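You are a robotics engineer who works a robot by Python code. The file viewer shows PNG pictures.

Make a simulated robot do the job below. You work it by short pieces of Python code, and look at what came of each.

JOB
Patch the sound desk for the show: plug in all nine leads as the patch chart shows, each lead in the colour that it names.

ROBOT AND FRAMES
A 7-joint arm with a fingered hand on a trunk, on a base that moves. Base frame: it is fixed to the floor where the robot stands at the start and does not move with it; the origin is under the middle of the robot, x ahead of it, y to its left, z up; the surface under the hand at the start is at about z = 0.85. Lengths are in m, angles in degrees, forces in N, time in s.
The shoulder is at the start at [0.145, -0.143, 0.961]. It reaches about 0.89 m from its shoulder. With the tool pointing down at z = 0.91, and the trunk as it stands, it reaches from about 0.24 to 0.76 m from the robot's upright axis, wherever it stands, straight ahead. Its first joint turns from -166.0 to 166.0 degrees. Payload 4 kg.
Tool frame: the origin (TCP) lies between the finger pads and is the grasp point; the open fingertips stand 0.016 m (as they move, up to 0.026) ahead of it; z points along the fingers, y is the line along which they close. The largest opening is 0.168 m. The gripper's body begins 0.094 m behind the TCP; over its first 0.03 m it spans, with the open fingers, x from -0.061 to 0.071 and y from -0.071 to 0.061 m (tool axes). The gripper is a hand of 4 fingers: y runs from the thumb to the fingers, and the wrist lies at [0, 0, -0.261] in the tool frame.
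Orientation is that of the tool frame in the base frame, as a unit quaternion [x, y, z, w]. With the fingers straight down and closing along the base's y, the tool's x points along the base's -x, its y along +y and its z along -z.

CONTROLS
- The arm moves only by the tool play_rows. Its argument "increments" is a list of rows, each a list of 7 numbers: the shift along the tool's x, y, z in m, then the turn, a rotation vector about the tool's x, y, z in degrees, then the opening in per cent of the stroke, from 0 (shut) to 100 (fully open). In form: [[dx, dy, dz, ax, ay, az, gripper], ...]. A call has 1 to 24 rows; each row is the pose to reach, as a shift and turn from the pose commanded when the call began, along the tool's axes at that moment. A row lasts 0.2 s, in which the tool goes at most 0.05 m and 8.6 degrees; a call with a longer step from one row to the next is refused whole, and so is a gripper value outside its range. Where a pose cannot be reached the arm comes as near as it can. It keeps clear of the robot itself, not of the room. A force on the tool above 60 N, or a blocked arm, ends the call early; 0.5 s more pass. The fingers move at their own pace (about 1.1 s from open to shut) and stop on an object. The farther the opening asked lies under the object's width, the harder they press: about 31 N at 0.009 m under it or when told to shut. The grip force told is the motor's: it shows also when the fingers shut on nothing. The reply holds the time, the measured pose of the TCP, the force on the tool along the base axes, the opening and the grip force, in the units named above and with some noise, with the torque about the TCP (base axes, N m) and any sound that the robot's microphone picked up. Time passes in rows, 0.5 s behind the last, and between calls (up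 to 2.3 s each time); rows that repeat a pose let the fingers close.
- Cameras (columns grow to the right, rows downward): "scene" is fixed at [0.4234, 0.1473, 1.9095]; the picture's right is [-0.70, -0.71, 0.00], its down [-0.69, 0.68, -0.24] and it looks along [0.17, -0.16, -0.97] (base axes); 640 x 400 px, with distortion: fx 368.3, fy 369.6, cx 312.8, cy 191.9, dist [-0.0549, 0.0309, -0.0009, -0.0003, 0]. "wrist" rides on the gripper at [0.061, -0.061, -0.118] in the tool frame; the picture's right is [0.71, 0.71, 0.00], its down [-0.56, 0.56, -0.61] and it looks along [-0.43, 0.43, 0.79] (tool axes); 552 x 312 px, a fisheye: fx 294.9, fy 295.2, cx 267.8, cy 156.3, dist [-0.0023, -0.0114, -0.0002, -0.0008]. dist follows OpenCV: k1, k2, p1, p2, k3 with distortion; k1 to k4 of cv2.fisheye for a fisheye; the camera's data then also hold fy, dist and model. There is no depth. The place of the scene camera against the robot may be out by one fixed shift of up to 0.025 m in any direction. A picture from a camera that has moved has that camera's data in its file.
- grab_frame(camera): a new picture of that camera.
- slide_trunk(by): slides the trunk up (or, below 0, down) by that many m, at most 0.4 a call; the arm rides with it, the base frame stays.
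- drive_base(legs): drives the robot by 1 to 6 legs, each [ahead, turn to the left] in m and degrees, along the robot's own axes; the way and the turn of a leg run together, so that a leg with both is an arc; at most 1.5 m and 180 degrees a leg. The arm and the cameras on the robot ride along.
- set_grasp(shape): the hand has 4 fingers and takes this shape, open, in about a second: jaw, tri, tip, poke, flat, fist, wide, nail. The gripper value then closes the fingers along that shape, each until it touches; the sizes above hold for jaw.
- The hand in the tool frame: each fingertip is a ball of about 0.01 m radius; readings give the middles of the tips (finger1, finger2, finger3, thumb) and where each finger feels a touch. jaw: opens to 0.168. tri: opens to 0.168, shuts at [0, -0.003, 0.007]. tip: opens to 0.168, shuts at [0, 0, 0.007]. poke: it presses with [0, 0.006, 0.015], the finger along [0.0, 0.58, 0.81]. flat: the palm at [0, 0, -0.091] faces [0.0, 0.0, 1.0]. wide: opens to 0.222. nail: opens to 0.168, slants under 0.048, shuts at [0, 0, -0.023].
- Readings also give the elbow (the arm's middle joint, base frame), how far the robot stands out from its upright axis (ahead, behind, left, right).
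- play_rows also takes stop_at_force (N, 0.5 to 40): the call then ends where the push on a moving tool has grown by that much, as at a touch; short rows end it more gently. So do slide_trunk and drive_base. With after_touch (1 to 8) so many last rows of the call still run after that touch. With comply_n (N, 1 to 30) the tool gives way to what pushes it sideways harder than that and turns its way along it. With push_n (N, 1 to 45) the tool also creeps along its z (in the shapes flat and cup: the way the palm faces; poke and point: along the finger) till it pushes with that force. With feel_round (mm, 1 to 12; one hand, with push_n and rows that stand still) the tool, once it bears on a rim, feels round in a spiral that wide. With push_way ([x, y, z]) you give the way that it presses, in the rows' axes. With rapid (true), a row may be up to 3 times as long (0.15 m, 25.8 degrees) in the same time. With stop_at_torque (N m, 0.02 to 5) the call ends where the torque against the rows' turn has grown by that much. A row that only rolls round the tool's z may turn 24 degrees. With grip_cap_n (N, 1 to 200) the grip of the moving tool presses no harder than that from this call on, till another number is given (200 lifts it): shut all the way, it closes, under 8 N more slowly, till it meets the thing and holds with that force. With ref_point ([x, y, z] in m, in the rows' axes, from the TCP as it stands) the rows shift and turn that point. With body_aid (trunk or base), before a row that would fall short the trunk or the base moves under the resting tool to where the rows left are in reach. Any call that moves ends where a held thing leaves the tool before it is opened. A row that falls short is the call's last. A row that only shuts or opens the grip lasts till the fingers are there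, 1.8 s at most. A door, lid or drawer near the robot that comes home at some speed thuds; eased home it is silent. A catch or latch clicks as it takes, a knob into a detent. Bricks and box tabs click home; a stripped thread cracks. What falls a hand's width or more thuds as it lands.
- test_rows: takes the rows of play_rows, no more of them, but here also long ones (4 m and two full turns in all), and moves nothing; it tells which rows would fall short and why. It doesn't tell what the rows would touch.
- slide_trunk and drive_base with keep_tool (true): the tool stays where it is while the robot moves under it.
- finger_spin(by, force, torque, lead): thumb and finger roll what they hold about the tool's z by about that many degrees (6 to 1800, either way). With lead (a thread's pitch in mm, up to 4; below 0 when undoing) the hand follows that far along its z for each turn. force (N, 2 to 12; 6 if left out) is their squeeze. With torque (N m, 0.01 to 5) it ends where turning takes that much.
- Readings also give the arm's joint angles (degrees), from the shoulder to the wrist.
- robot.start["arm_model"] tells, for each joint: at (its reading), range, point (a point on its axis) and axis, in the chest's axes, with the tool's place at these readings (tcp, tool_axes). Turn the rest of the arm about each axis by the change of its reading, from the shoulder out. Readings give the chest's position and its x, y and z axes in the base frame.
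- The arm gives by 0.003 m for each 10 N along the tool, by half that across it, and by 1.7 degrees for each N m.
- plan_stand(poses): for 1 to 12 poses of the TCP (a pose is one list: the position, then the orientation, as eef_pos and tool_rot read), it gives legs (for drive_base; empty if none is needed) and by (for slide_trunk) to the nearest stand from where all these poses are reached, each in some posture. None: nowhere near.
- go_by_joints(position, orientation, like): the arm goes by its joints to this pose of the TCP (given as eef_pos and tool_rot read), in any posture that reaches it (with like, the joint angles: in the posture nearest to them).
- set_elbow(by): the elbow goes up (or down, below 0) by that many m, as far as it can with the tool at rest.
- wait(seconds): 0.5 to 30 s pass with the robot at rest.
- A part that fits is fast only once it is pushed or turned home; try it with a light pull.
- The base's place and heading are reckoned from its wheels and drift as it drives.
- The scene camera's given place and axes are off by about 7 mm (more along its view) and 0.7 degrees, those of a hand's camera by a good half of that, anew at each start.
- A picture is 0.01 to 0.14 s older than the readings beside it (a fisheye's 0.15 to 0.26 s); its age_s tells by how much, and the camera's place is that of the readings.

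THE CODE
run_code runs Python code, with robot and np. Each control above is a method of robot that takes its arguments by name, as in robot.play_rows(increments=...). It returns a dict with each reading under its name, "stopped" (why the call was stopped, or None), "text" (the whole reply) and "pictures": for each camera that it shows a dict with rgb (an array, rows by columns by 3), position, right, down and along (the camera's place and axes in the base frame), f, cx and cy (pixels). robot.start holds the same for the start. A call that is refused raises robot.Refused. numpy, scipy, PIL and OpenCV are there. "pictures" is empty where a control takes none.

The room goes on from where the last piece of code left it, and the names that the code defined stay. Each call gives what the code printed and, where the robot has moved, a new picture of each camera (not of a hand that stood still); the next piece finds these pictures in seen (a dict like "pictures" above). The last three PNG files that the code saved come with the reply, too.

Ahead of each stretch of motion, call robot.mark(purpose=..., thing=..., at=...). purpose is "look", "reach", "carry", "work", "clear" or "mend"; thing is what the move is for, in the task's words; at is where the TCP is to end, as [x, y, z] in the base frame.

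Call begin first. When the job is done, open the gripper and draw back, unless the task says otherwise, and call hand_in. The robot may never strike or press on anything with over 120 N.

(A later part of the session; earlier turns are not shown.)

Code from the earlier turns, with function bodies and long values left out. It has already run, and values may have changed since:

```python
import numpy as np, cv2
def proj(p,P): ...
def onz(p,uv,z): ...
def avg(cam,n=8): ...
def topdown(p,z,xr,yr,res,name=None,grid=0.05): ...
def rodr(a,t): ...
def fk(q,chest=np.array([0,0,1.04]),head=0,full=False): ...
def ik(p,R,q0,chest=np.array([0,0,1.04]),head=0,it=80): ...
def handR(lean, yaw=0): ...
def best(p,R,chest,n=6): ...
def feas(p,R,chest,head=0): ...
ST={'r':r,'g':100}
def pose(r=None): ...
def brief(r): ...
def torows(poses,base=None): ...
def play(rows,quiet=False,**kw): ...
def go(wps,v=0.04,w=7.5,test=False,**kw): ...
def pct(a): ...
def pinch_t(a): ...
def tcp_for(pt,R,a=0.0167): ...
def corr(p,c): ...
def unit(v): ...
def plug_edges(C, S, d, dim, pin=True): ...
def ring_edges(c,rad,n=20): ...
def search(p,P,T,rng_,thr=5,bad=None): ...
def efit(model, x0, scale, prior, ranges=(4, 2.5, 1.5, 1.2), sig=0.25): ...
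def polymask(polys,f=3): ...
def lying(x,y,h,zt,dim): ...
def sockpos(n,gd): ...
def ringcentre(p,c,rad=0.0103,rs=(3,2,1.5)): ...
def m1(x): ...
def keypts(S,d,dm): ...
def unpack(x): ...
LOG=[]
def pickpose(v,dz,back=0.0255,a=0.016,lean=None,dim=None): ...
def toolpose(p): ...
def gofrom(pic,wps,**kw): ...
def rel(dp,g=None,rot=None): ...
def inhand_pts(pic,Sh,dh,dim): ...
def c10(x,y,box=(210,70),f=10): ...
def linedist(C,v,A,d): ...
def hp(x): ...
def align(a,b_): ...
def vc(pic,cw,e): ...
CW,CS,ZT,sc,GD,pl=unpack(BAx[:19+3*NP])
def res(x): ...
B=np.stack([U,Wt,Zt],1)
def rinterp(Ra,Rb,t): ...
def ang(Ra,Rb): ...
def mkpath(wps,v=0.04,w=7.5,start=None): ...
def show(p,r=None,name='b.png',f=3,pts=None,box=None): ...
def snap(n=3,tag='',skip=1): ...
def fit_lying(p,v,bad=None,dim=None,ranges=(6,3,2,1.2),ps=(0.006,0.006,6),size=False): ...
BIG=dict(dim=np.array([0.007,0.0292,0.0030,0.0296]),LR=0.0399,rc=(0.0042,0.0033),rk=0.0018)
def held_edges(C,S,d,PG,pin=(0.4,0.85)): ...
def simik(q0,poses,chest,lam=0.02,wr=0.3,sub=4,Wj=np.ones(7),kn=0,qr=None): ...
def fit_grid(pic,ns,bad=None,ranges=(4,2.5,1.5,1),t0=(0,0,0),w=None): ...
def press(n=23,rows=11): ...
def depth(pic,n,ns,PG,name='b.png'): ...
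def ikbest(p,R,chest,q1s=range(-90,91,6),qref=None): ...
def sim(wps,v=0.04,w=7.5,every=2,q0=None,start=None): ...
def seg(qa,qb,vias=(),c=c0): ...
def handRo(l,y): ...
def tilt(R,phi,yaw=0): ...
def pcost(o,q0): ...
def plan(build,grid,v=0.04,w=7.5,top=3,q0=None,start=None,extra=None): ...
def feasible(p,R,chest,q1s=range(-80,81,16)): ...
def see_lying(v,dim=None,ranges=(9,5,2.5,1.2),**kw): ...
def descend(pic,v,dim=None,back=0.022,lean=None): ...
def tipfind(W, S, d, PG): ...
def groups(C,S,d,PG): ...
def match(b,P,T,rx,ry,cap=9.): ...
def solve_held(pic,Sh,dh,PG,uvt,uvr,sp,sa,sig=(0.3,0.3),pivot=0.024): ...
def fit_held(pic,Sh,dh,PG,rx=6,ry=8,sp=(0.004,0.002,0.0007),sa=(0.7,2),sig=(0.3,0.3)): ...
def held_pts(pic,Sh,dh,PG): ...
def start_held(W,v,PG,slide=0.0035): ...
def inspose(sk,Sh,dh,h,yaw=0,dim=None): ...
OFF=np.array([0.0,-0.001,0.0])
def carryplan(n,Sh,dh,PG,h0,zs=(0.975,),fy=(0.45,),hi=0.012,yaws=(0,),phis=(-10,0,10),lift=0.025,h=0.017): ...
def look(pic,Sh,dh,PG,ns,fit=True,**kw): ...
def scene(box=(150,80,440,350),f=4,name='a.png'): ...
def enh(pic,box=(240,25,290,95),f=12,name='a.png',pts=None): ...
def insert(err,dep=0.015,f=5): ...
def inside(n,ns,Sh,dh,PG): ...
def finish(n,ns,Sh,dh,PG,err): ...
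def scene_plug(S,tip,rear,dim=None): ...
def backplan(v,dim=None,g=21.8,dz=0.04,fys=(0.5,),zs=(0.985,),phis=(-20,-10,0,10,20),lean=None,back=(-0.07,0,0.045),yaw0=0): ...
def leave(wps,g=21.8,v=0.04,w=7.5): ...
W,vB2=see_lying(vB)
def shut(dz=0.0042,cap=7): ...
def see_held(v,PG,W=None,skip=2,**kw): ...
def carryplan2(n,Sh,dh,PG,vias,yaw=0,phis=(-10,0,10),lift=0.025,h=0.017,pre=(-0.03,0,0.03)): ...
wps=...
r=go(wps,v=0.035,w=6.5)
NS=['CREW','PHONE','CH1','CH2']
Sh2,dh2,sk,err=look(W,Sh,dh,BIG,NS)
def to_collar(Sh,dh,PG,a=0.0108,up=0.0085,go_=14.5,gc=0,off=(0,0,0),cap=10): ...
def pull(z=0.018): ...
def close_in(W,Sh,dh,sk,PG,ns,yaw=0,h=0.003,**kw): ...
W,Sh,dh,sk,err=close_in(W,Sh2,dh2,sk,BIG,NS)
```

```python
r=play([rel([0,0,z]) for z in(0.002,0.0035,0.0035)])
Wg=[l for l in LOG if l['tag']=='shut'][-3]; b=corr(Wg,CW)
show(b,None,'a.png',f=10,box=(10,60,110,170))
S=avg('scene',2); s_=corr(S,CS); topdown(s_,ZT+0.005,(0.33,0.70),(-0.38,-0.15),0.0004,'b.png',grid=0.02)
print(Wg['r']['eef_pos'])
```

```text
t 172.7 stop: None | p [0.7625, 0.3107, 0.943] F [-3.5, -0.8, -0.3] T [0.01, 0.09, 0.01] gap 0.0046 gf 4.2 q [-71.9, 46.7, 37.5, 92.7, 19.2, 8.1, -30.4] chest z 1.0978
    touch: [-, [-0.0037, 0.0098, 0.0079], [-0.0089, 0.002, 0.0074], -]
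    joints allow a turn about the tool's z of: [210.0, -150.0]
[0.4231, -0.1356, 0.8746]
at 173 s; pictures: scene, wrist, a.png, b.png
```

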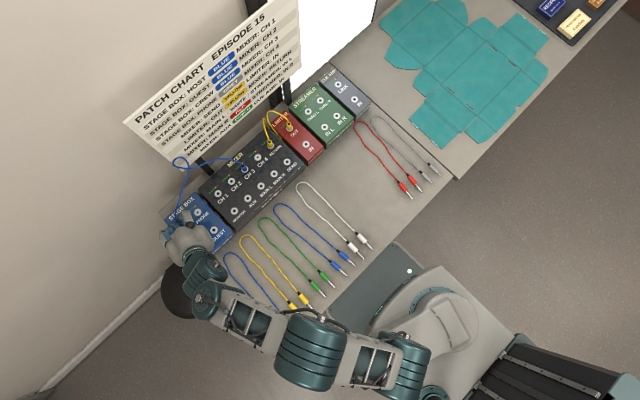

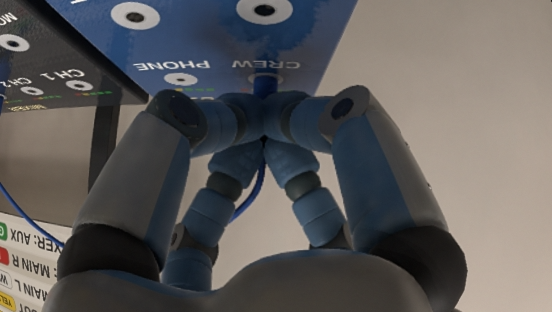

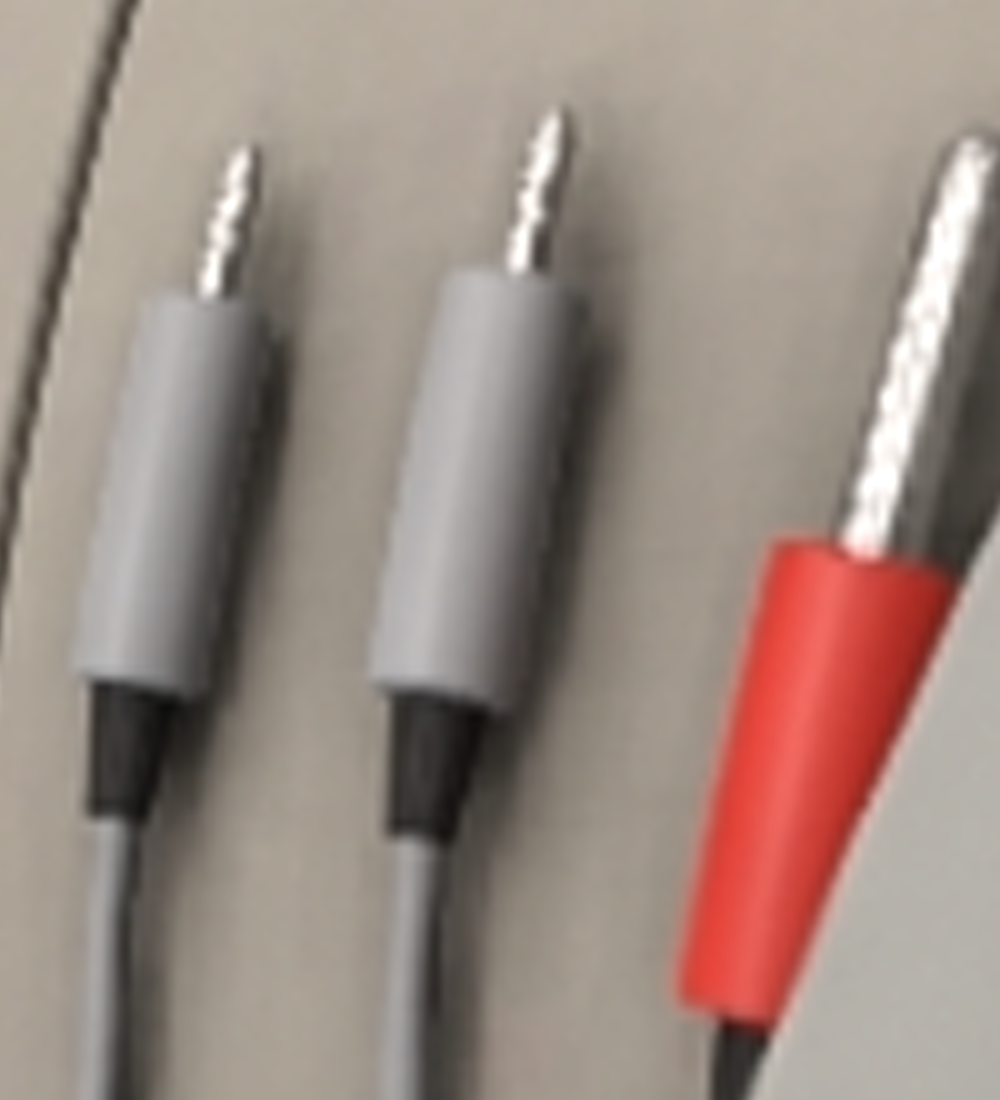

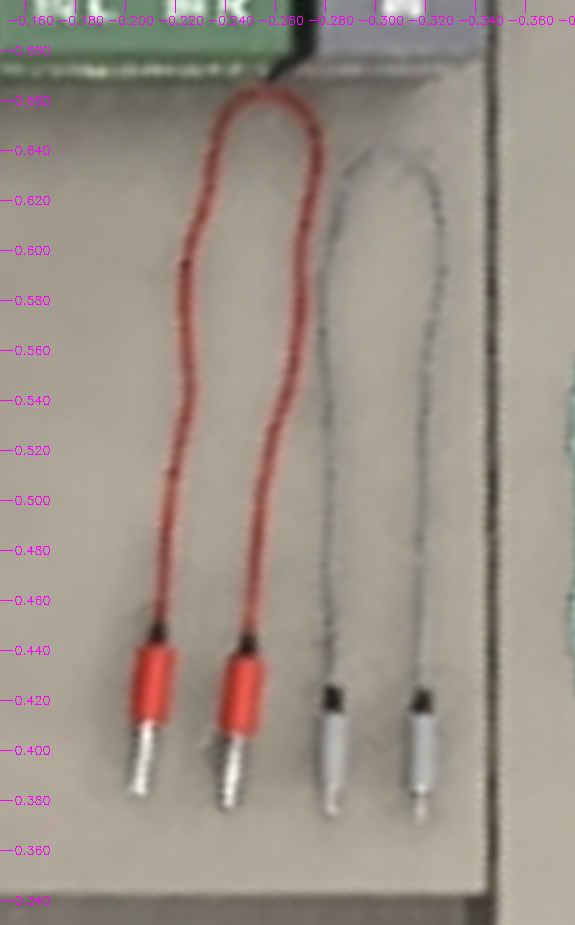

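```python
MINI=dict(dim=np.array([0.0055,0.030,0.00175,0.0135]),LR=0.0405,rc=(0.0038,0.0027),rk=0.0014)
for v0 in([0.386,-0.283,0],[0.385,-0.319,0]):
    print(fit_lying(Wg,v0,None,MINI['dim'],ranges=(5,3,1.5,1),size=True))
vA=np.array([0.385,-0.3195,0.])
wps=backplan(vA,MINI['dim'],g=19,fys=(0.45,0.7),zs=(1.0,),phis=(-25,-10,0,10),lean=44)
go(wps,test=True)
```

```text
(array([ 0.3858, -0.2797, -1.7619,  0.0074,  0.0277]), array([0.0001, 0.0002, 0.604 , 0.0001, 0.0002]), (32, 0.12))
(array([ 0.3847, -0.3155, -2.6042,  0.0072,  0.0278]), array([0.0001, 0.0003, 0.8137, 0.0001, 0.0002]), (29, 0.21))
   cost 403 (1.0, 0.45, -25) rows 23 end [   7.   29.   48.   88.   73.   65. -144.    0.] max|q5| 73.0 min q4 88.0 max q6 65.0 err 0.0
   cost 405 (1.0, 0.7, -25) rows 24 end [   6.   31.   49.   86.   74.   64. -145.    0.] max|q5| 74.0 min q4 86.0 max q6 64.0 err 0.0
23 every row is in reach
fingertips at the last pose, as now bent (base frame): [[0.392, -0.313, 0.913], [0.405, -0.31, 0.902], [0.405, -0.33, 0.902], [0.392, -0.326, 0.912]]
at 173 s; pictures: scene, wrist
```

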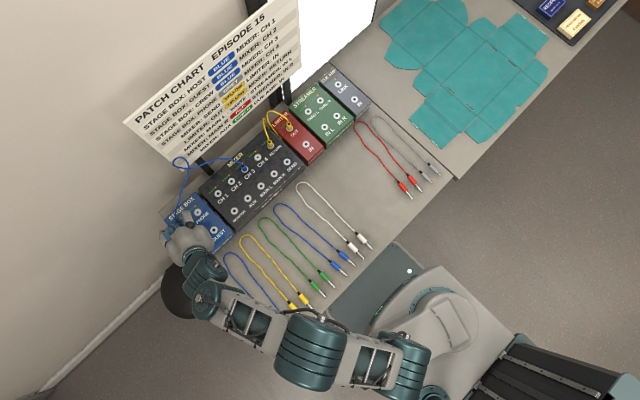

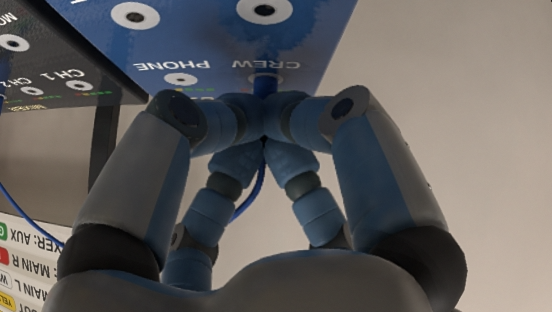

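```python
robot.mark(purpose='reach',thing='first plug of the grey lead',at=(wps[-1][0]-[0,0,0.04]).round(3).tolist())
r=leave(wps,g=19)
W=snap(2,'pre'); b=corr(W,CW)
show(b,None,'b.png',f=8,box=(215,70,315,220),pts=proj(b,plug_edges(b['position'],*lying(*vA,ZT,MINI['dim']),MINI['dim'])[0]))
```

```text
t 179.1 stop: None | p [0.4001, -0.3198, 0.9126] F [0.1, -0.7, 0.9] T [0.0, 0.0, -0.02] gap 0.032 gf 0.0 q [7.0, 29.4, 48.2, 88.2, 71.6, 64.3, -142.7] chest z 1.0977
    joints allow a turn about the tool's z of: [330.0, -50.0]
at 179 s; pictures: scene, wrist, b.png
```

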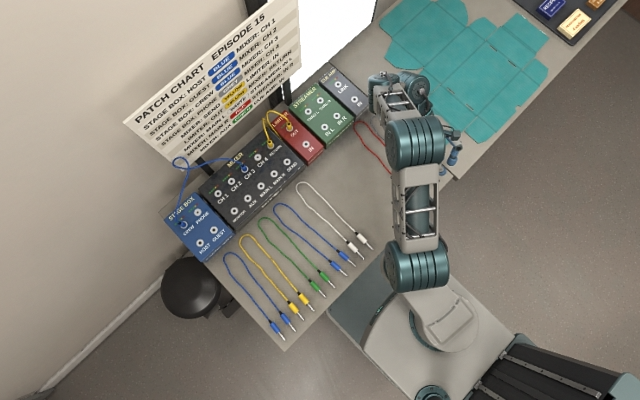

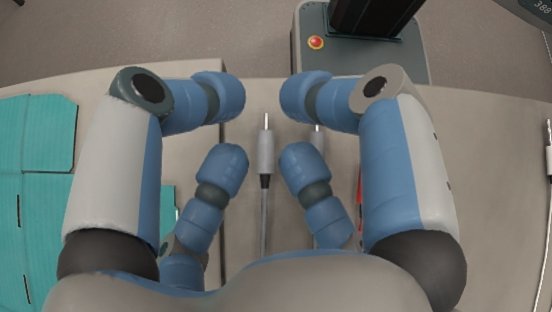

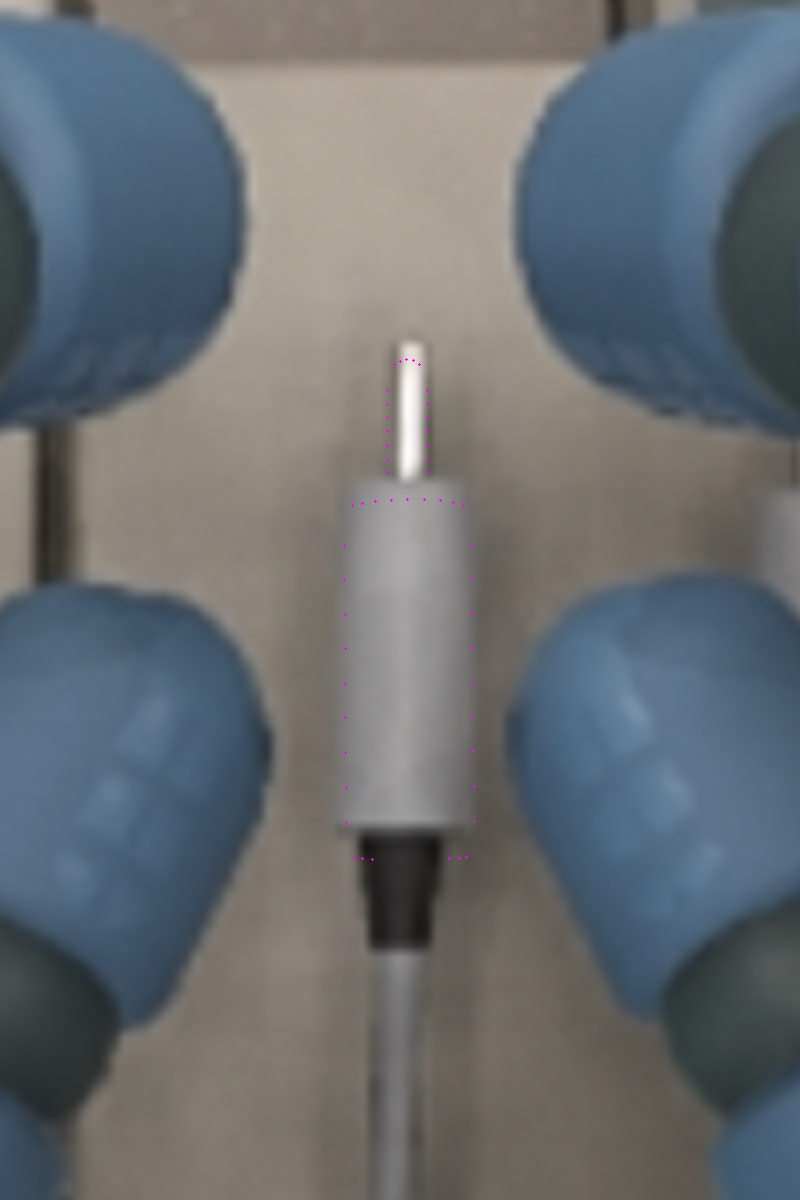

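```python
cc=lambda x,y:c10(x,y,(215,70),8); z0=ZT+0.0055
tip=onz(b,cc(412,340),z0); sh=onz(b,cc(410,479),z0+0.0045); re=onz(b,cc(401,831),z0+0.0035); ce=onz(b,cc(399,950),z0+0.0015)
d=unit((tip-ce)*[1,1,0]); print('pin',(tip-sh)@d,'barrel',(sh-re)@d,'LR',(sh-ce)@d,'heading',np.degrees(np.arctan2(-d[1],-d[0])))
wd=lambda a,c,y:np.linalg.norm(onz(b,cc(a,y),z0)-onz(b,cc(c,y),z0))/2
print('radii',wd(336,470,800),wd(360,442,840),wd(370,430,945),wd(377,421,970),wd(392,431,400))
MINI=dict(dim=np.array([0.0056,(sh-re)@d-0.0003,0.0017,(tip-sh)@d]),LR=(sh-ce)@d,rc=(0.0036,0.0026),rk=0.0017)
vA2=np.r_[(tip-d*MINI['dim'][3])[:2],np.degrees(np.arctan2(-d[1],-d[0]))]; print(vA2,MINI)
p_,R_=toolpose(W); S_,d_=lying(*vA2,ZT,MINI['dim'])
_=fit_held(W,R_.T@(S_-p_),R_.T@d_,MINI,rx=3,ry=3)
```

```text
pin 0.013387795421549416 barrel 0.029882827588353606 LR 0.03990620185393398 heading -1.644166948392289
radii 0.0057465162708207895 0.0035120108395518563 0.0025644191626464728 0.0018799944376472941 0.0017093641613062458
[ 0.3831 -0.3194 -1.6442] {'dim': array([0.0056, 0.0296, 0.0017, 0.0134]), 'LR': np.float64(0.03990620185393398), 'rc': (0.0036, 0.0026), 'rk': 0.0017}
   tip px [264.9 112.4] [-1.2  0.4] 0.72 rear px [264.3 188.1] [-0.2 -0.2] 0.73
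   held: moved [-0.  -0.4  0.4] pitch,yaw [-0.3 -0.7] res [ 0.1 -0.7 -0.   0.7] tip uwz [-19.2   0.4  62.7] beta 45.7
at 179 s; pictures: none, as the robot has not moved
```

```python
def shut(dz=0.0042,cap=8,n=3):
    r=play([rel([0,0,-dz/2])]+[rel([0,0,-dz],0)]*n,grip_cap_n=cap)
    for i in range(2):
        if r['finger_force']<cap-2.5: r=robot.wait(seconds=0.8); ST['r']=r; brief(r)
    print('   tips uwz',(np.array(r['fingertips'])@B*1000).round(1).tolist()); return r
r=descend(W,vA2,MINI['dim'],back=0.0243,lean=44); r=shut(0.0044)
W=snap(1,'shut',skip=1); Sh,dh=fit_held(W,*start_held(W,vA2,MINI,0.002),MINI)
show(W,None,'a.png',f=10,box=(235,70,295,200),pts=held_pts(W,Sh,dh,MINI))
```

```text
t 181.8 stop: stopped in row 11: the force on the tool changed by as much as was asked; the commanded pose now lies on the row's line, as far along as the tool got | p [0.4041, -0.3206, 0.8773] F [1.0, -1.3, 1.5] T [0.03, 0.02, 0.0] gap 0.0312 gf 0.1 q [5.6, 31.8, 53.2, 86.4, 65.7, 63.2, -136.0] chest z 1.0977
    touch: [-, [-0.0062, 0.0241, 0.0178], [-0.0254, 0.006, 0.0173], -]
    joints allow a turn about the tool's z of: [330.0, -60.0]
    stopped in row 11: the force on the tool changed by as much as was asked; the commanded pose now lies on the row's line, as far along as the tool got
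t 183.1 stop: None | p [0.4035, -0.3203, 0.8744] F [0.0, -1.5, 4.6] T [-0.01, 0.03, 0.06] gap 0.0027 gf 0.0 q [5.7, 31.8, 53.8, 86.0, 65.4, 63.3, -135.3] chest z 1.0978
    mean force: [0.29, -0.47, 5.02]
    touch: [-, [-0.0049, 0.0174, 0.0125], [-0.0117, 0.0063, 0.0117], -]
    joints allow a turn about the tool's z of: [330.0, -60.0]
t 184.2 stop: None | p [0.4036, -0.3199, 0.8739] F [0.0, 0.4, 3.6] T [0.03, -0.03, 0.02] gap 0.0019 gf 5.4 q [5.7, 31.9, 53.8, 86.0, 65.3, 63.4, -135.3] chest z 1.0977
    mean force: [0.05, -0.29, 3.52]
    touch: [-, [-0.0044, 0.0167, 0.011], [-0.0098, 0.0024, 0.0089], -]
t 185.3 stop: None | p [0.4036, -0.3199, 0.8739] F [-0.2, -0.4, 3.1] T [0.04, -0.05, 0.01] gap 0.0019 gf 4.8 q [5.7, 31.9, 53.8, 86.0, 65.3, 63.4, -135.3] chest z 1.0977
    mean force: [-0.09, -0.3, 3.4]
    touch: [-, [-0.005, 0.0168, 0.0108], [-0.0088, 0.0032, 0.0082], -]
   tips uwz [[8.4, 7.6, 6.9], [-13.4, 13.4, 6.4], [-8.8, -9.1, 7.7], [6.3, -5.6, 7.1]]
   tip px [262.3  88.8] [-0.4  4. ] 0.27 rear px [259.7 176.9] [-3.4 -0.2] 0.53
   held: moved [-0.3 -1.4  2.7] pitch,yaw [-2.3  1.7] res [-0.  -3.4  0.   3. ] tip uwz [ 9.6 -0.9 41.5] beta 43.7
at 186 s; pictures: scene, wrist, a.png
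```

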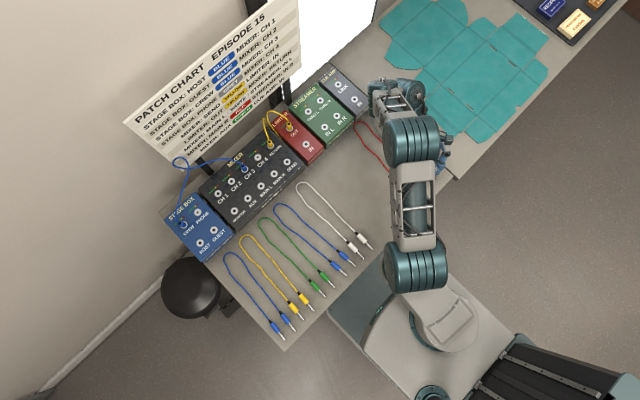

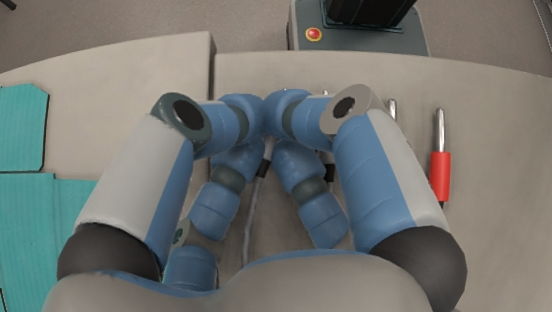

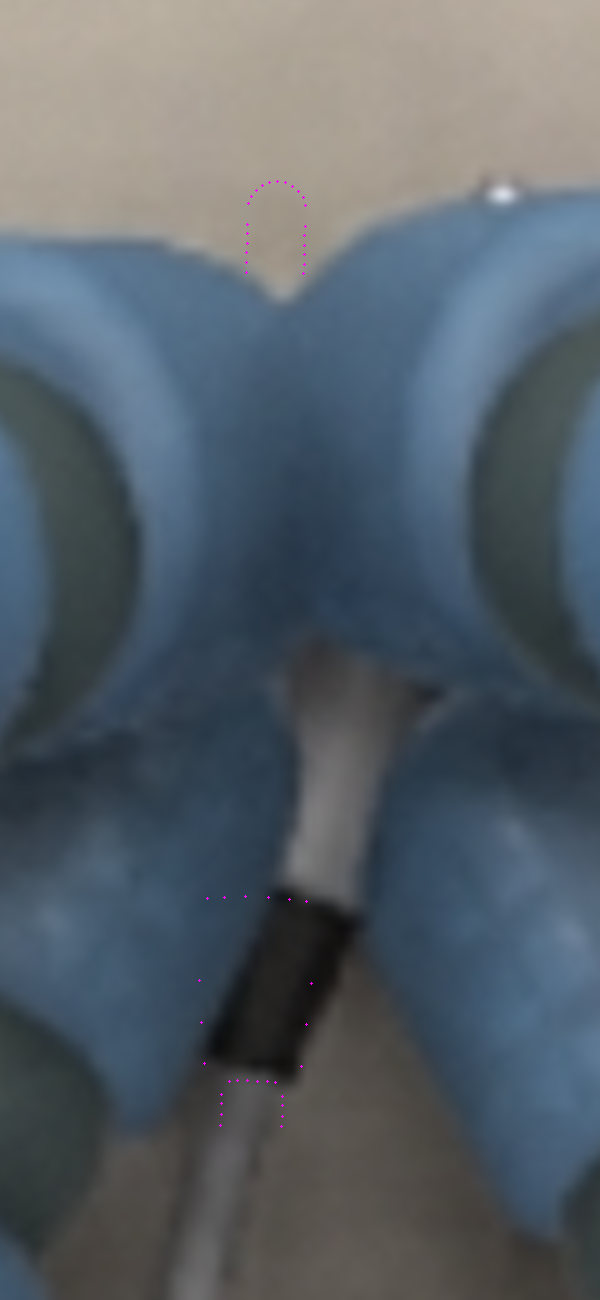

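```python
robot.mark(purpose='mend',thing='grip on the first grey plug',at=[0.4036,-0.32,0.877])
r=play([rel([0,0,0.003])]*4); print((np.array(r['fingertips'])@B*1000).round(1).tolist())
W=snap(1,'shut',skip=0); show(W,None,'a.png',f=7,box=(215,70,355,210))
```

```text
t 187.9 stop: None | p [0.4038, -0.3191, 0.8757] F [0.3, 0.8, 0.0] T [0.03, -0.01, 0.0] gap 0.0017 gf 5.1 q [5.8, 31.7, 53.5, 86.2, 65.6, 63.5, -135.5] chest z 1.0977
    mean force: [-0.13, -0.34, -0.13]
    touch: [-, [-0.0056, 0.0162, 0.0087], [-0.0088, 0.0016, 0.0094], -]
    joints allow a turn about the tool's z of: [330.0, -60.0]
[[8.4, 7.6, 6.9], [-13.9, 14.7, 6.7], [-8.8, -9.1, 7.7], [6.3, -5.6, 7.1]]
at 188 s; pictures: scene, wrist, a.png
```

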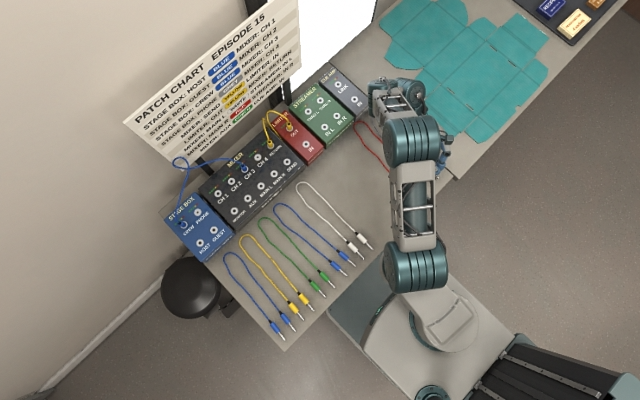

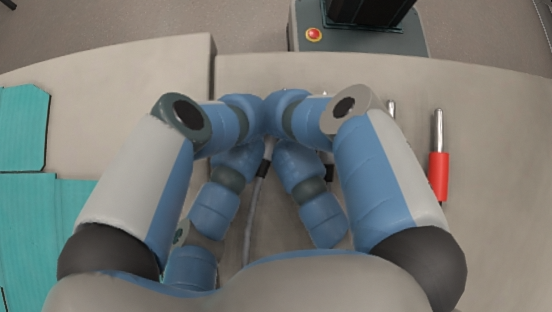

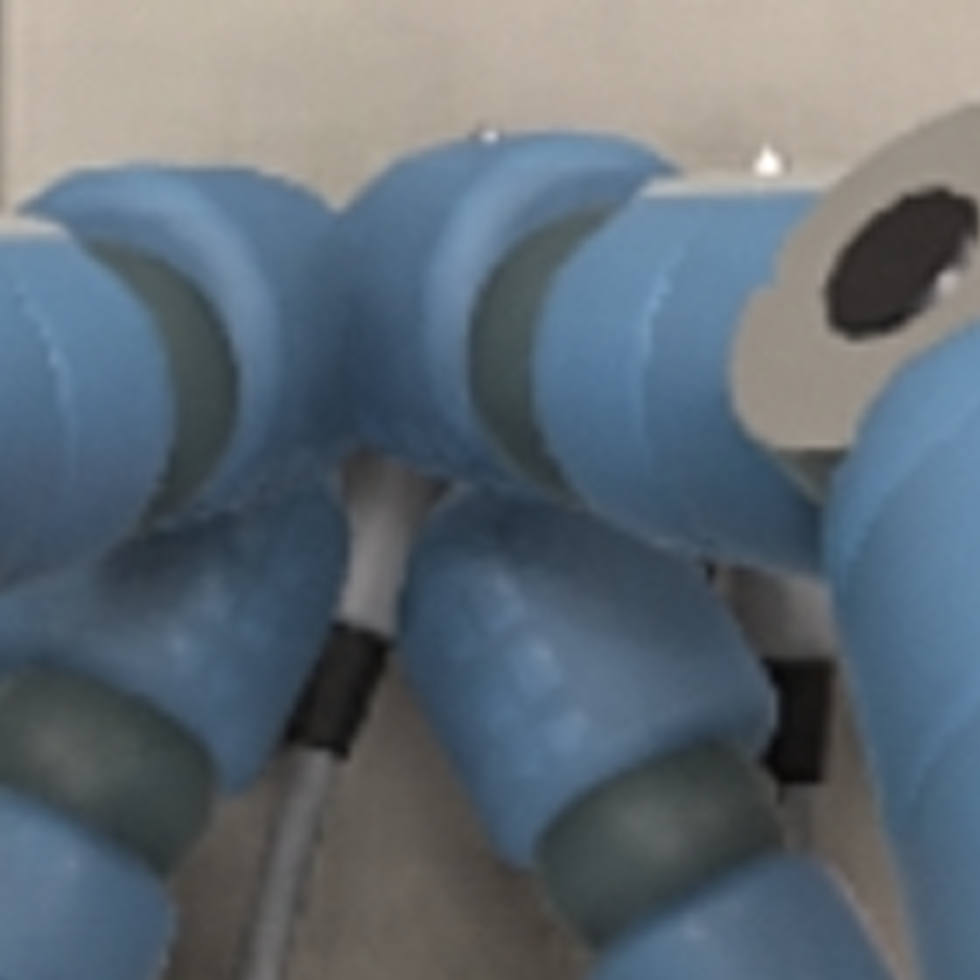

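```python
r=play([rel([0,0,0.002],16)]*3); print((np.array(r['fingertips'])@B*1000).round(1).tolist())
W=snap(1,'re',skip=1); b=corr(W,CW); show(W,None,'a.png',f=8,box=(215,70,315,220),pts=proj(b,plug_edges(b['position'],*lying(*vA2,ZT,MINI['dim']),MINI['dim'])[0]))
```

```text
t 188.8 stop: None | p [0.404, -0.3184, 0.8785] F [-0.5, -0.1, -0.1] T [-0.02, 0.0, 0.04] gap 0.0263 gf 0.1 q [6.0, 31.4, 53.2, 86.3, 65.9, 63.6, -135.8] chest z 1.0977
    mean force: [-0.61, -0.04, -0.19]
    joints allow a turn about the tool's z of: [330.0, -60.0]
[[16.5, 15.9, 6.4], [-16.4, 16.4, 6.8], [-16.4, -16.0, 7.0], [15.9, -16.5, 7.4]]
at 189 s; pictures: scene, wrist, a.png
```

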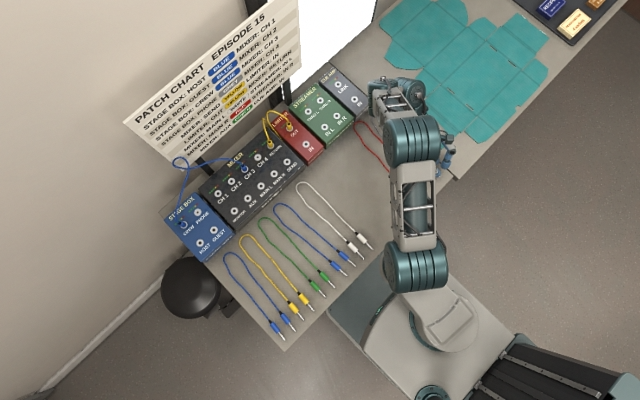

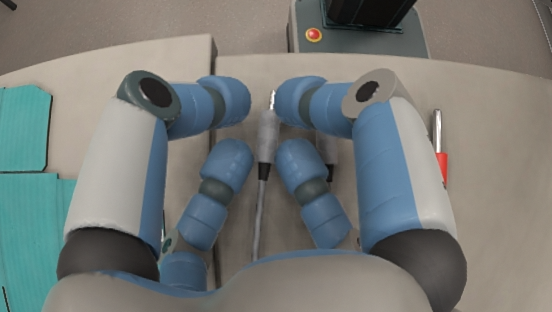

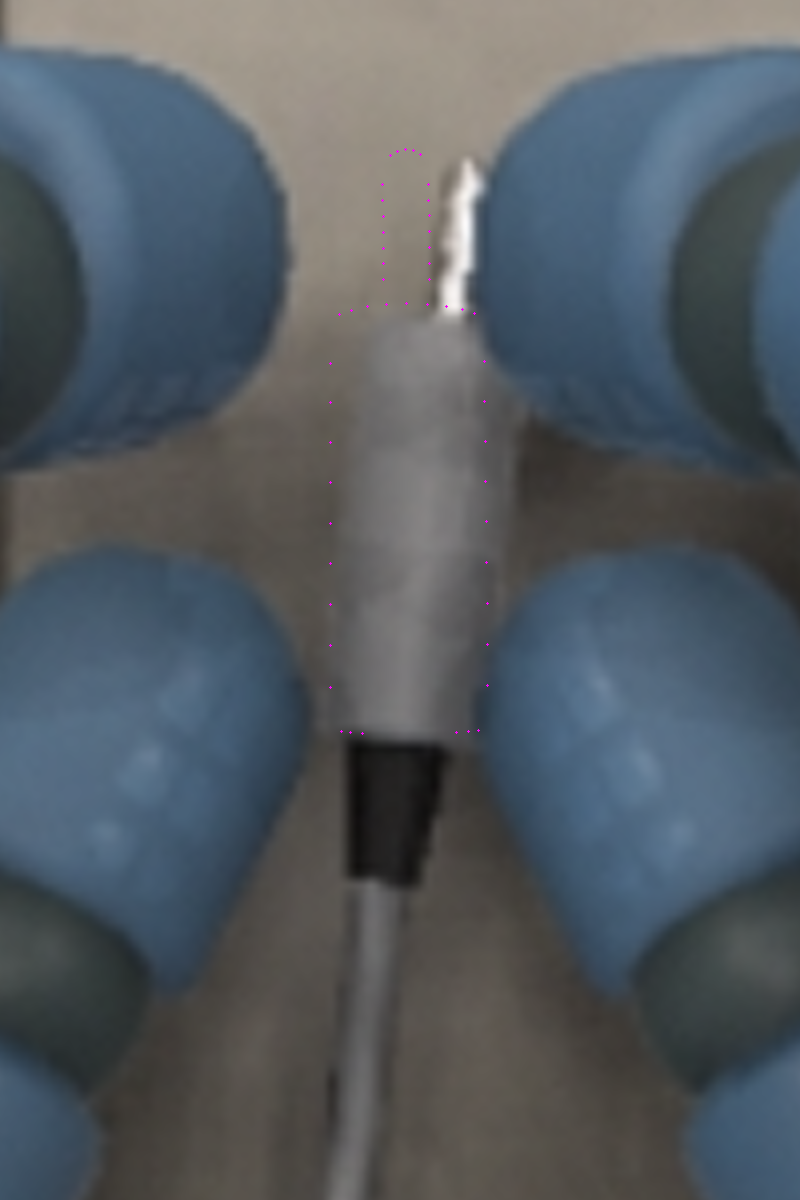

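```python
def manual_lying(W,tip,ce,PG):
    b=corr(W,CW); z0=ZT+PG['dim'][0]; t=onz(b,tip,z0); c=onz(b,ce,z0+0.0015); d=unit((t-c)*[1,1,0]); L=(t-c)@d
    S=(t-d*PG['dim'][3]+c+d*PG['LR'])/2; v=np.r_[S[:2],np.degrees(np.arctan2(-d[1],-d[0]))]; print('   manual',v,'length',round(L,4),round(PG['dim'][3]+PG['LR'],4)); return v
vA3=manual_lying(W,cc(470,157),cc(381,882),MINI)
p2,R=pickpose(vA3,0.0,0.0243,0.015,44,MINI['dim']); p1,_=pickpose(vA3,0.003,0.0243,0.015,44,MINI['dim'])
p2[2]-=0.001; print(toolpose(W)[0],p1,p2)
r=gofrom(W,[(p1,R,16,0.002),(p2,R,16,0.002)],w=3,stop_at_force=2.0)
def shut(dz=0.0042,cap=8,n=3):
    r=play([rel([0,0,-dz/2])]+[rel([0,0,-dz],0)]*n,grip_cap_n=cap)
    if r['finger_force']<4: r=robot.wait(seconds=1.0); ST['r']=r; brief(r)
    print('   tips uwz',(np.array(r['fingertips'])@B*1000).round(1).tolist()); return r
r=shut(0.0012,7)
W=snap(1,'shut',skip=1); show(W,None,'a.png',f=10,box=(235,70,295,200),pts=held_pts(W,*start_held(W,vA3,MINI,0.002),MINI))
```

```text
manual [ 0.3839 -0.3163 -8.9756] length 0.0538 0.0533
[ 0.405  -0.321   0.8784] [ 0.402  -0.3192  0.8775] [ 0.402  -0.3192  0.8735]
t 190.5 stop: stopped in row 6: the force on the tool changed by as much as was asked; the commanded pose now lies on the row's line, as far along as the tool got | p [0.4017, -0.3182, 0.8762] F [0.6, -0.6, 0.8] T [0.01, 0.0, -0.01] gap 0.027 gf 0.0 q [9.3, 29.4, 54.9, 83.3, 68.0, 67.9, -134.3] chest z 1.0977
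    touch: [-, [-0.0062, 0.0233, 0.0171], [-0.0238, 0.0063, 0.018], -]
    joints allow a turn about the tool's z of: [320.0, -60.0]
    stopped in row 6: the force on the tool changed by as much as was asked; the commanded pose now lies on the row's line, as far along as the tool got
t 196.2 stop: None | p [0.4005, -0.3174, 0.8748] F [0.0, -0.1, 0.0] T [0.01, -0.02, -0.03] gap 0.0049 gf 7.3 q [8.9, 30.0, 54.9, 83.5, 67.6, 67.8, -134.0] chest z 1.0977
    mean force: [0.61, 0.16, 1.05]
    touch: [-, [-0.0046, 0.0111, 0.011], [-0.0109, 0.0043, 0.0092], -]
    joints allow a turn about the tool's z of: [320.0, -60.0]
   tips uwz [[6.9, 6.9, 6.5], [-9.3, 10.5, 4.7], [-9.8, -10.2, 5.0], [5.9, -6.4, 6.1]]
at 196 s; pictures: scene, wrist, a.png
```

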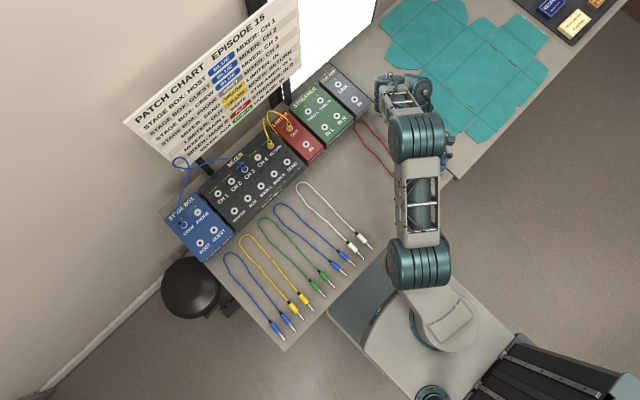

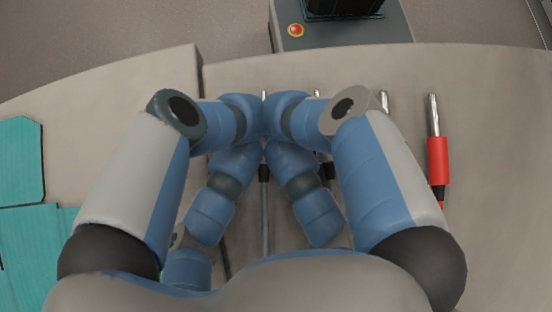

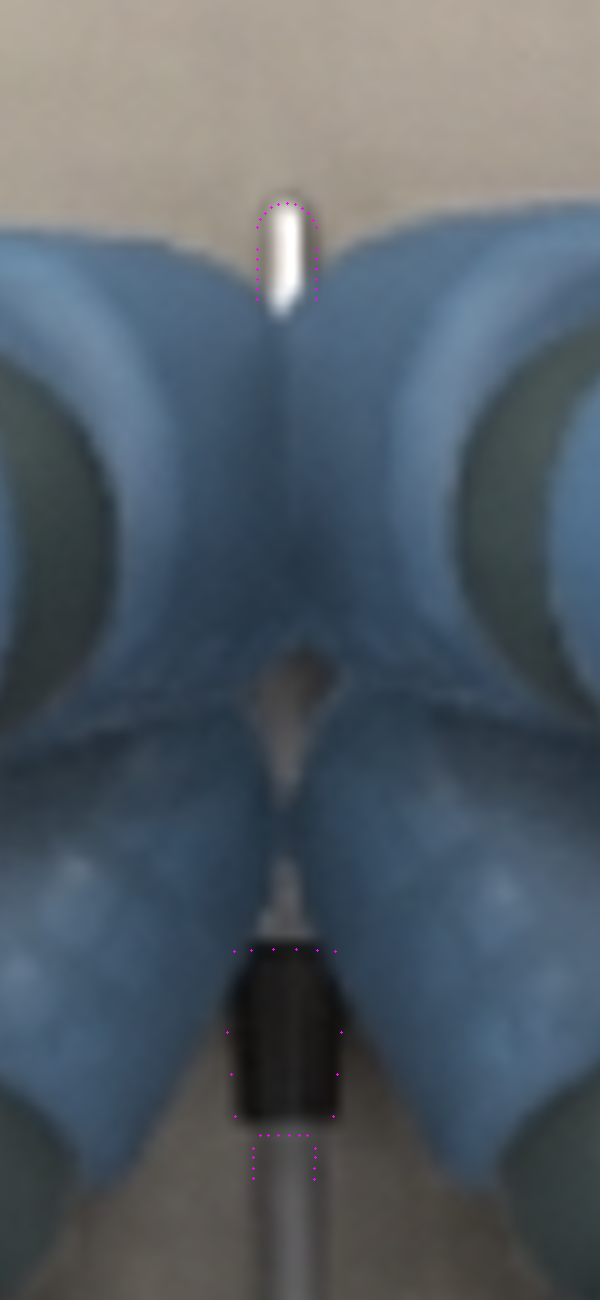

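```python
cc=lambda x,y:c10(x,y,(235,70),10)
Sh,dh=solve_held(W,*start_held(W,vA3,MINI,0.002),MINI,cc(286,197),cc(287,1122)+[0,0.3],(0.004,0.002,0.0007),(0.7,2))
Wsh=W
robot.mark(purpose='carry',thing='grey lead, first plug, to MIXER CH 4',at=[0.76,0.036,0.955])
r=play([rel([0,0,z]) for z in(0.003,0.009,0.015)]); print((np.array(r['fingertips'])@B*1000).round(1).tolist())
W=snap(1,'lift',skip=0); show(W,None,'a.png',f=10,box=(235,70,295,200),pts=held_pts(W,Sh,dh,MINI))
```

```text
held: moved [0.5 0.1 0.1] pitch,yaw [-0.1 -0.2] res [ 0.  -0.1 -0.   0.1] tip uwz [10.9 -0.3 36.8] beta 46.1
t 197.2 stop: None | p [0.4011, -0.3186, 0.8909] F [-0.4, -0.5, -0.5] T [0.02, 0.03, 0.0] gap 0.0048 gf 7.3 q [10.9, 27.2, 52.8, 84.4, 70.3, 68.8, -136.3] chest z 1.0977
    touch: [-, [-0.004, 0.0123, 0.014], [-0.0117, 0.0028, 0.012], -]
    joints allow a turn about the tool's z of: [320.0, -60.0]
[[6.9, 6.9, 6.5], [-9.3, 10.5, 4.7], [-10.0, -9.5, 5.2], [5.9, -6.4, 6.1]]
at 198 s; pictures: scene, wrist, a.png
```

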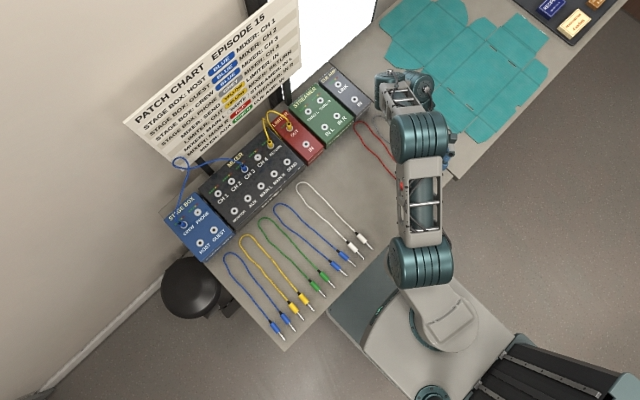

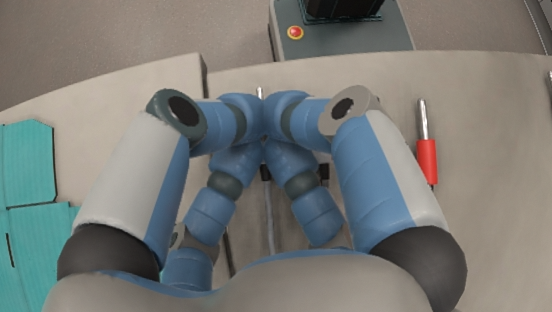

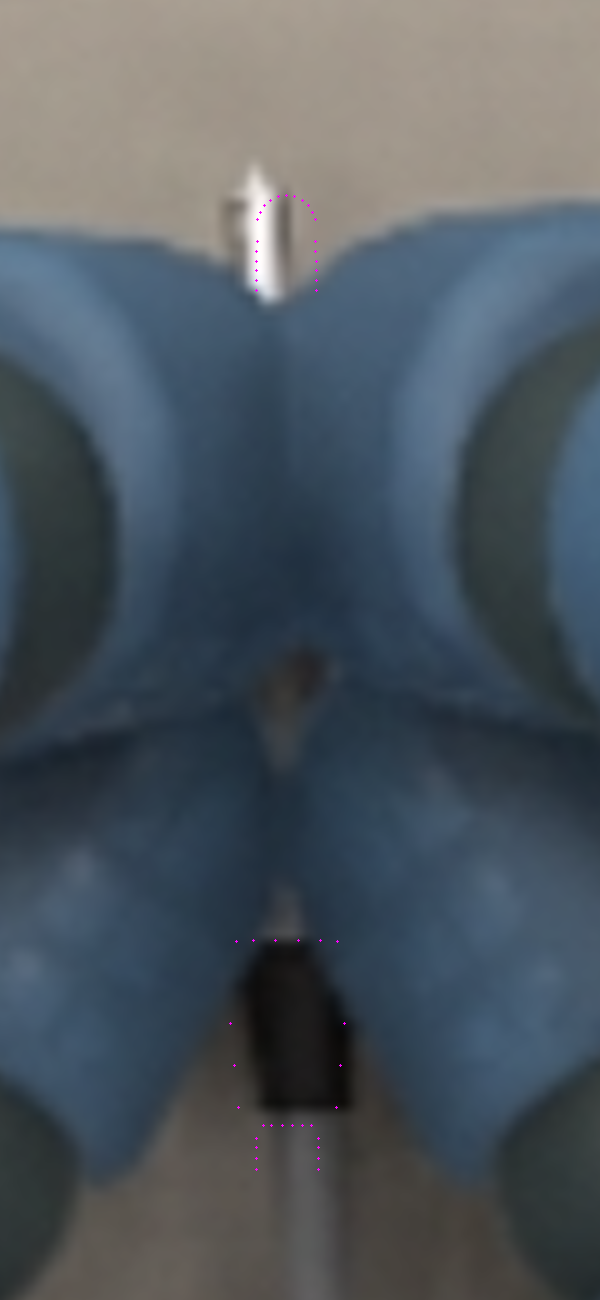

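```python
robot.mark(purpose='mend',thing='grip on the first grey plug',at=[0.401,-0.318,0.876])
r=play([rel([0,0,-z]) for z in(0.005,0.010,0.0135)]+[rel([0,0,-0.0135],14)]*2); print((np.array(r['fingertips'])@B*1000).round(1).tolist())
W=snap(1,'re',skip=1); b=corr(W,CW); show(W,None,'a.png',f=8,box=(215,70,315,220),pts=proj(b,plug_edges(b['position'],*lying(*vA3,ZT,MINI['dim']),MINI['dim'])[0]))
```

```text
t 199.7 stop: None | p [0.402, -0.3178, 0.8768] F [-0.8, 0.2, 0.1] T [-0.02, -0.02, 0.05] gap 0.024 gf 0.0 q [9.5, 29.2, 54.5, 83.9, 67.5, 67.9, -133.7] chest z 1.0977
    mean force: [0.16, -0.15, 0.11]
    joints allow a turn about the tool's z of: [320.0, -60.0]
[[14.1, 14.8, 7.0], [-16.2, 15.8, 7.3], [-15.3, -14.9, 7.1], [15.2, -14.9, 6.9]]
at 200 s; pictures: scene, wrist, a.png
```

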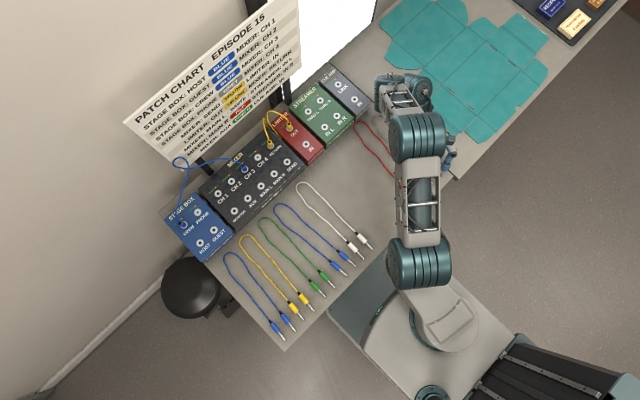

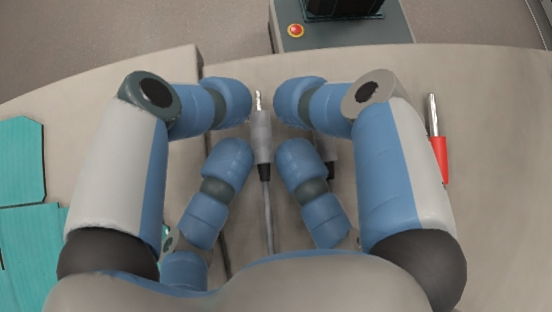

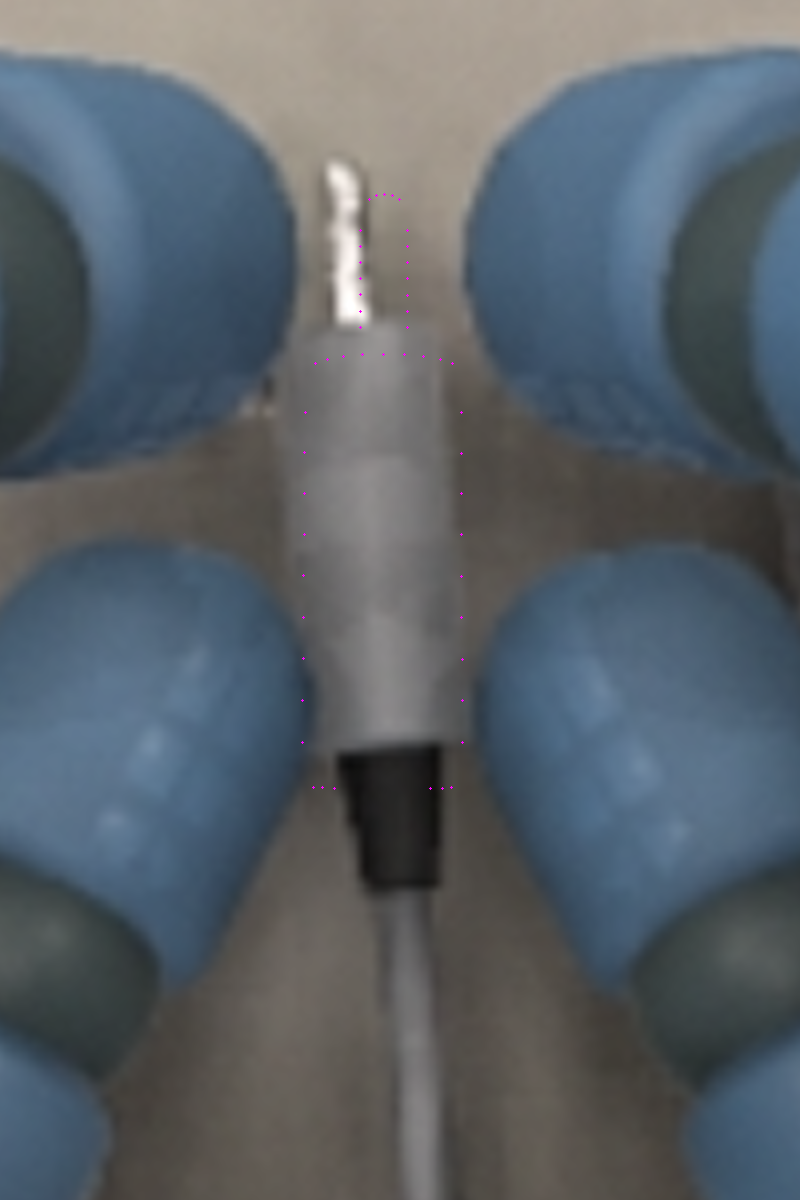

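```python
cc=lambda x,y:c10(x,y,(215,70),8)
vA4=manual_lying(W,cc(342,159),cc(402,888),MINI)
p2,R=pickpose(vA4,0.0,0.0235,0.015,44,MINI['dim']); p1,_=pickpose(vA4,0.002,0.0235,0.015,44,MINI['dim'])
p2[2]-=0.002; print(toolpose(W)[0],p1,p2)
r=gofrom(W,[(p1,R,14,0.002),(p2,R,14,0.002)],w=3,stop_at_force=2.0)
r=play([rel([0,0,-0.002]),rel([0,0,-0.0038]),rel([0,0,-0.0038],0)],grip_cap_n=8)
if r['finger_force']<4: r=robot.wait(seconds=1.0); ST['r']=r; brief(r)
print((np.array(r['fingertips'])@B*1000).round(1).tolist())
W=snap(1,'shut',skip=0); show(W,None,'a.png',f=10,box=(235,70,295,200),pts=held_pts(W,*start_held(W,vA4,MINI,0.002),MINI))
```

```text
manual [ 0.3807 -0.3178 -4.098 ] length 0.0532 0.0533
[ 0.4016 -0.3183  0.8763] [ 0.3983 -0.3191  0.8765] [ 0.3983 -0.3191  0.8725]
t 201.2 stop: stopped in row 5: the force on the tool changed by as much as was asked; the commanded pose now lies on the row's line, as far along as the tool got | p [0.3991, -0.3186, 0.8764] F [0.2, 0.8, 0.7] T [-0.01, 0.0, -0.01] gap 0.024 gf 0.2 q [7.2, 31.1, 53.3, 86.7, 65.3, 64.5, -133.6] chest z 1.0977
    joints allow a turn about the tool's z of: [330.0, -60.0]
    stopped in row 5: the force on the tool changed by as much as was asked; the commanded pose now lies on the row's line, as far along as the tool got
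t 203.3 stop: None | p [0.3986, -0.3188, 0.8738] F [0.4, 0.1, 4.2] T [-0.07, -0.04, 0.02] gap 0.0029 gf 5.0 q [7.1, 31.3, 53.6, 86.6, 64.8, 64.3, -133.0] chest z 1.0977
    touch: [-, [-0.0048, 0.0101, 0.0098], [-0.0156, 0.004, 0.0096], -]
    joints allow a turn about the tool's z of: [330.0, -60.0]
[[7.6, 7.2, 7.3], [-9.5, 9.1, 8.0], [-14.2, -13.1, 4.9], [7.1, -6.4, 7.0]]
at 204 s; pictures: scene, wrist, a.png
```

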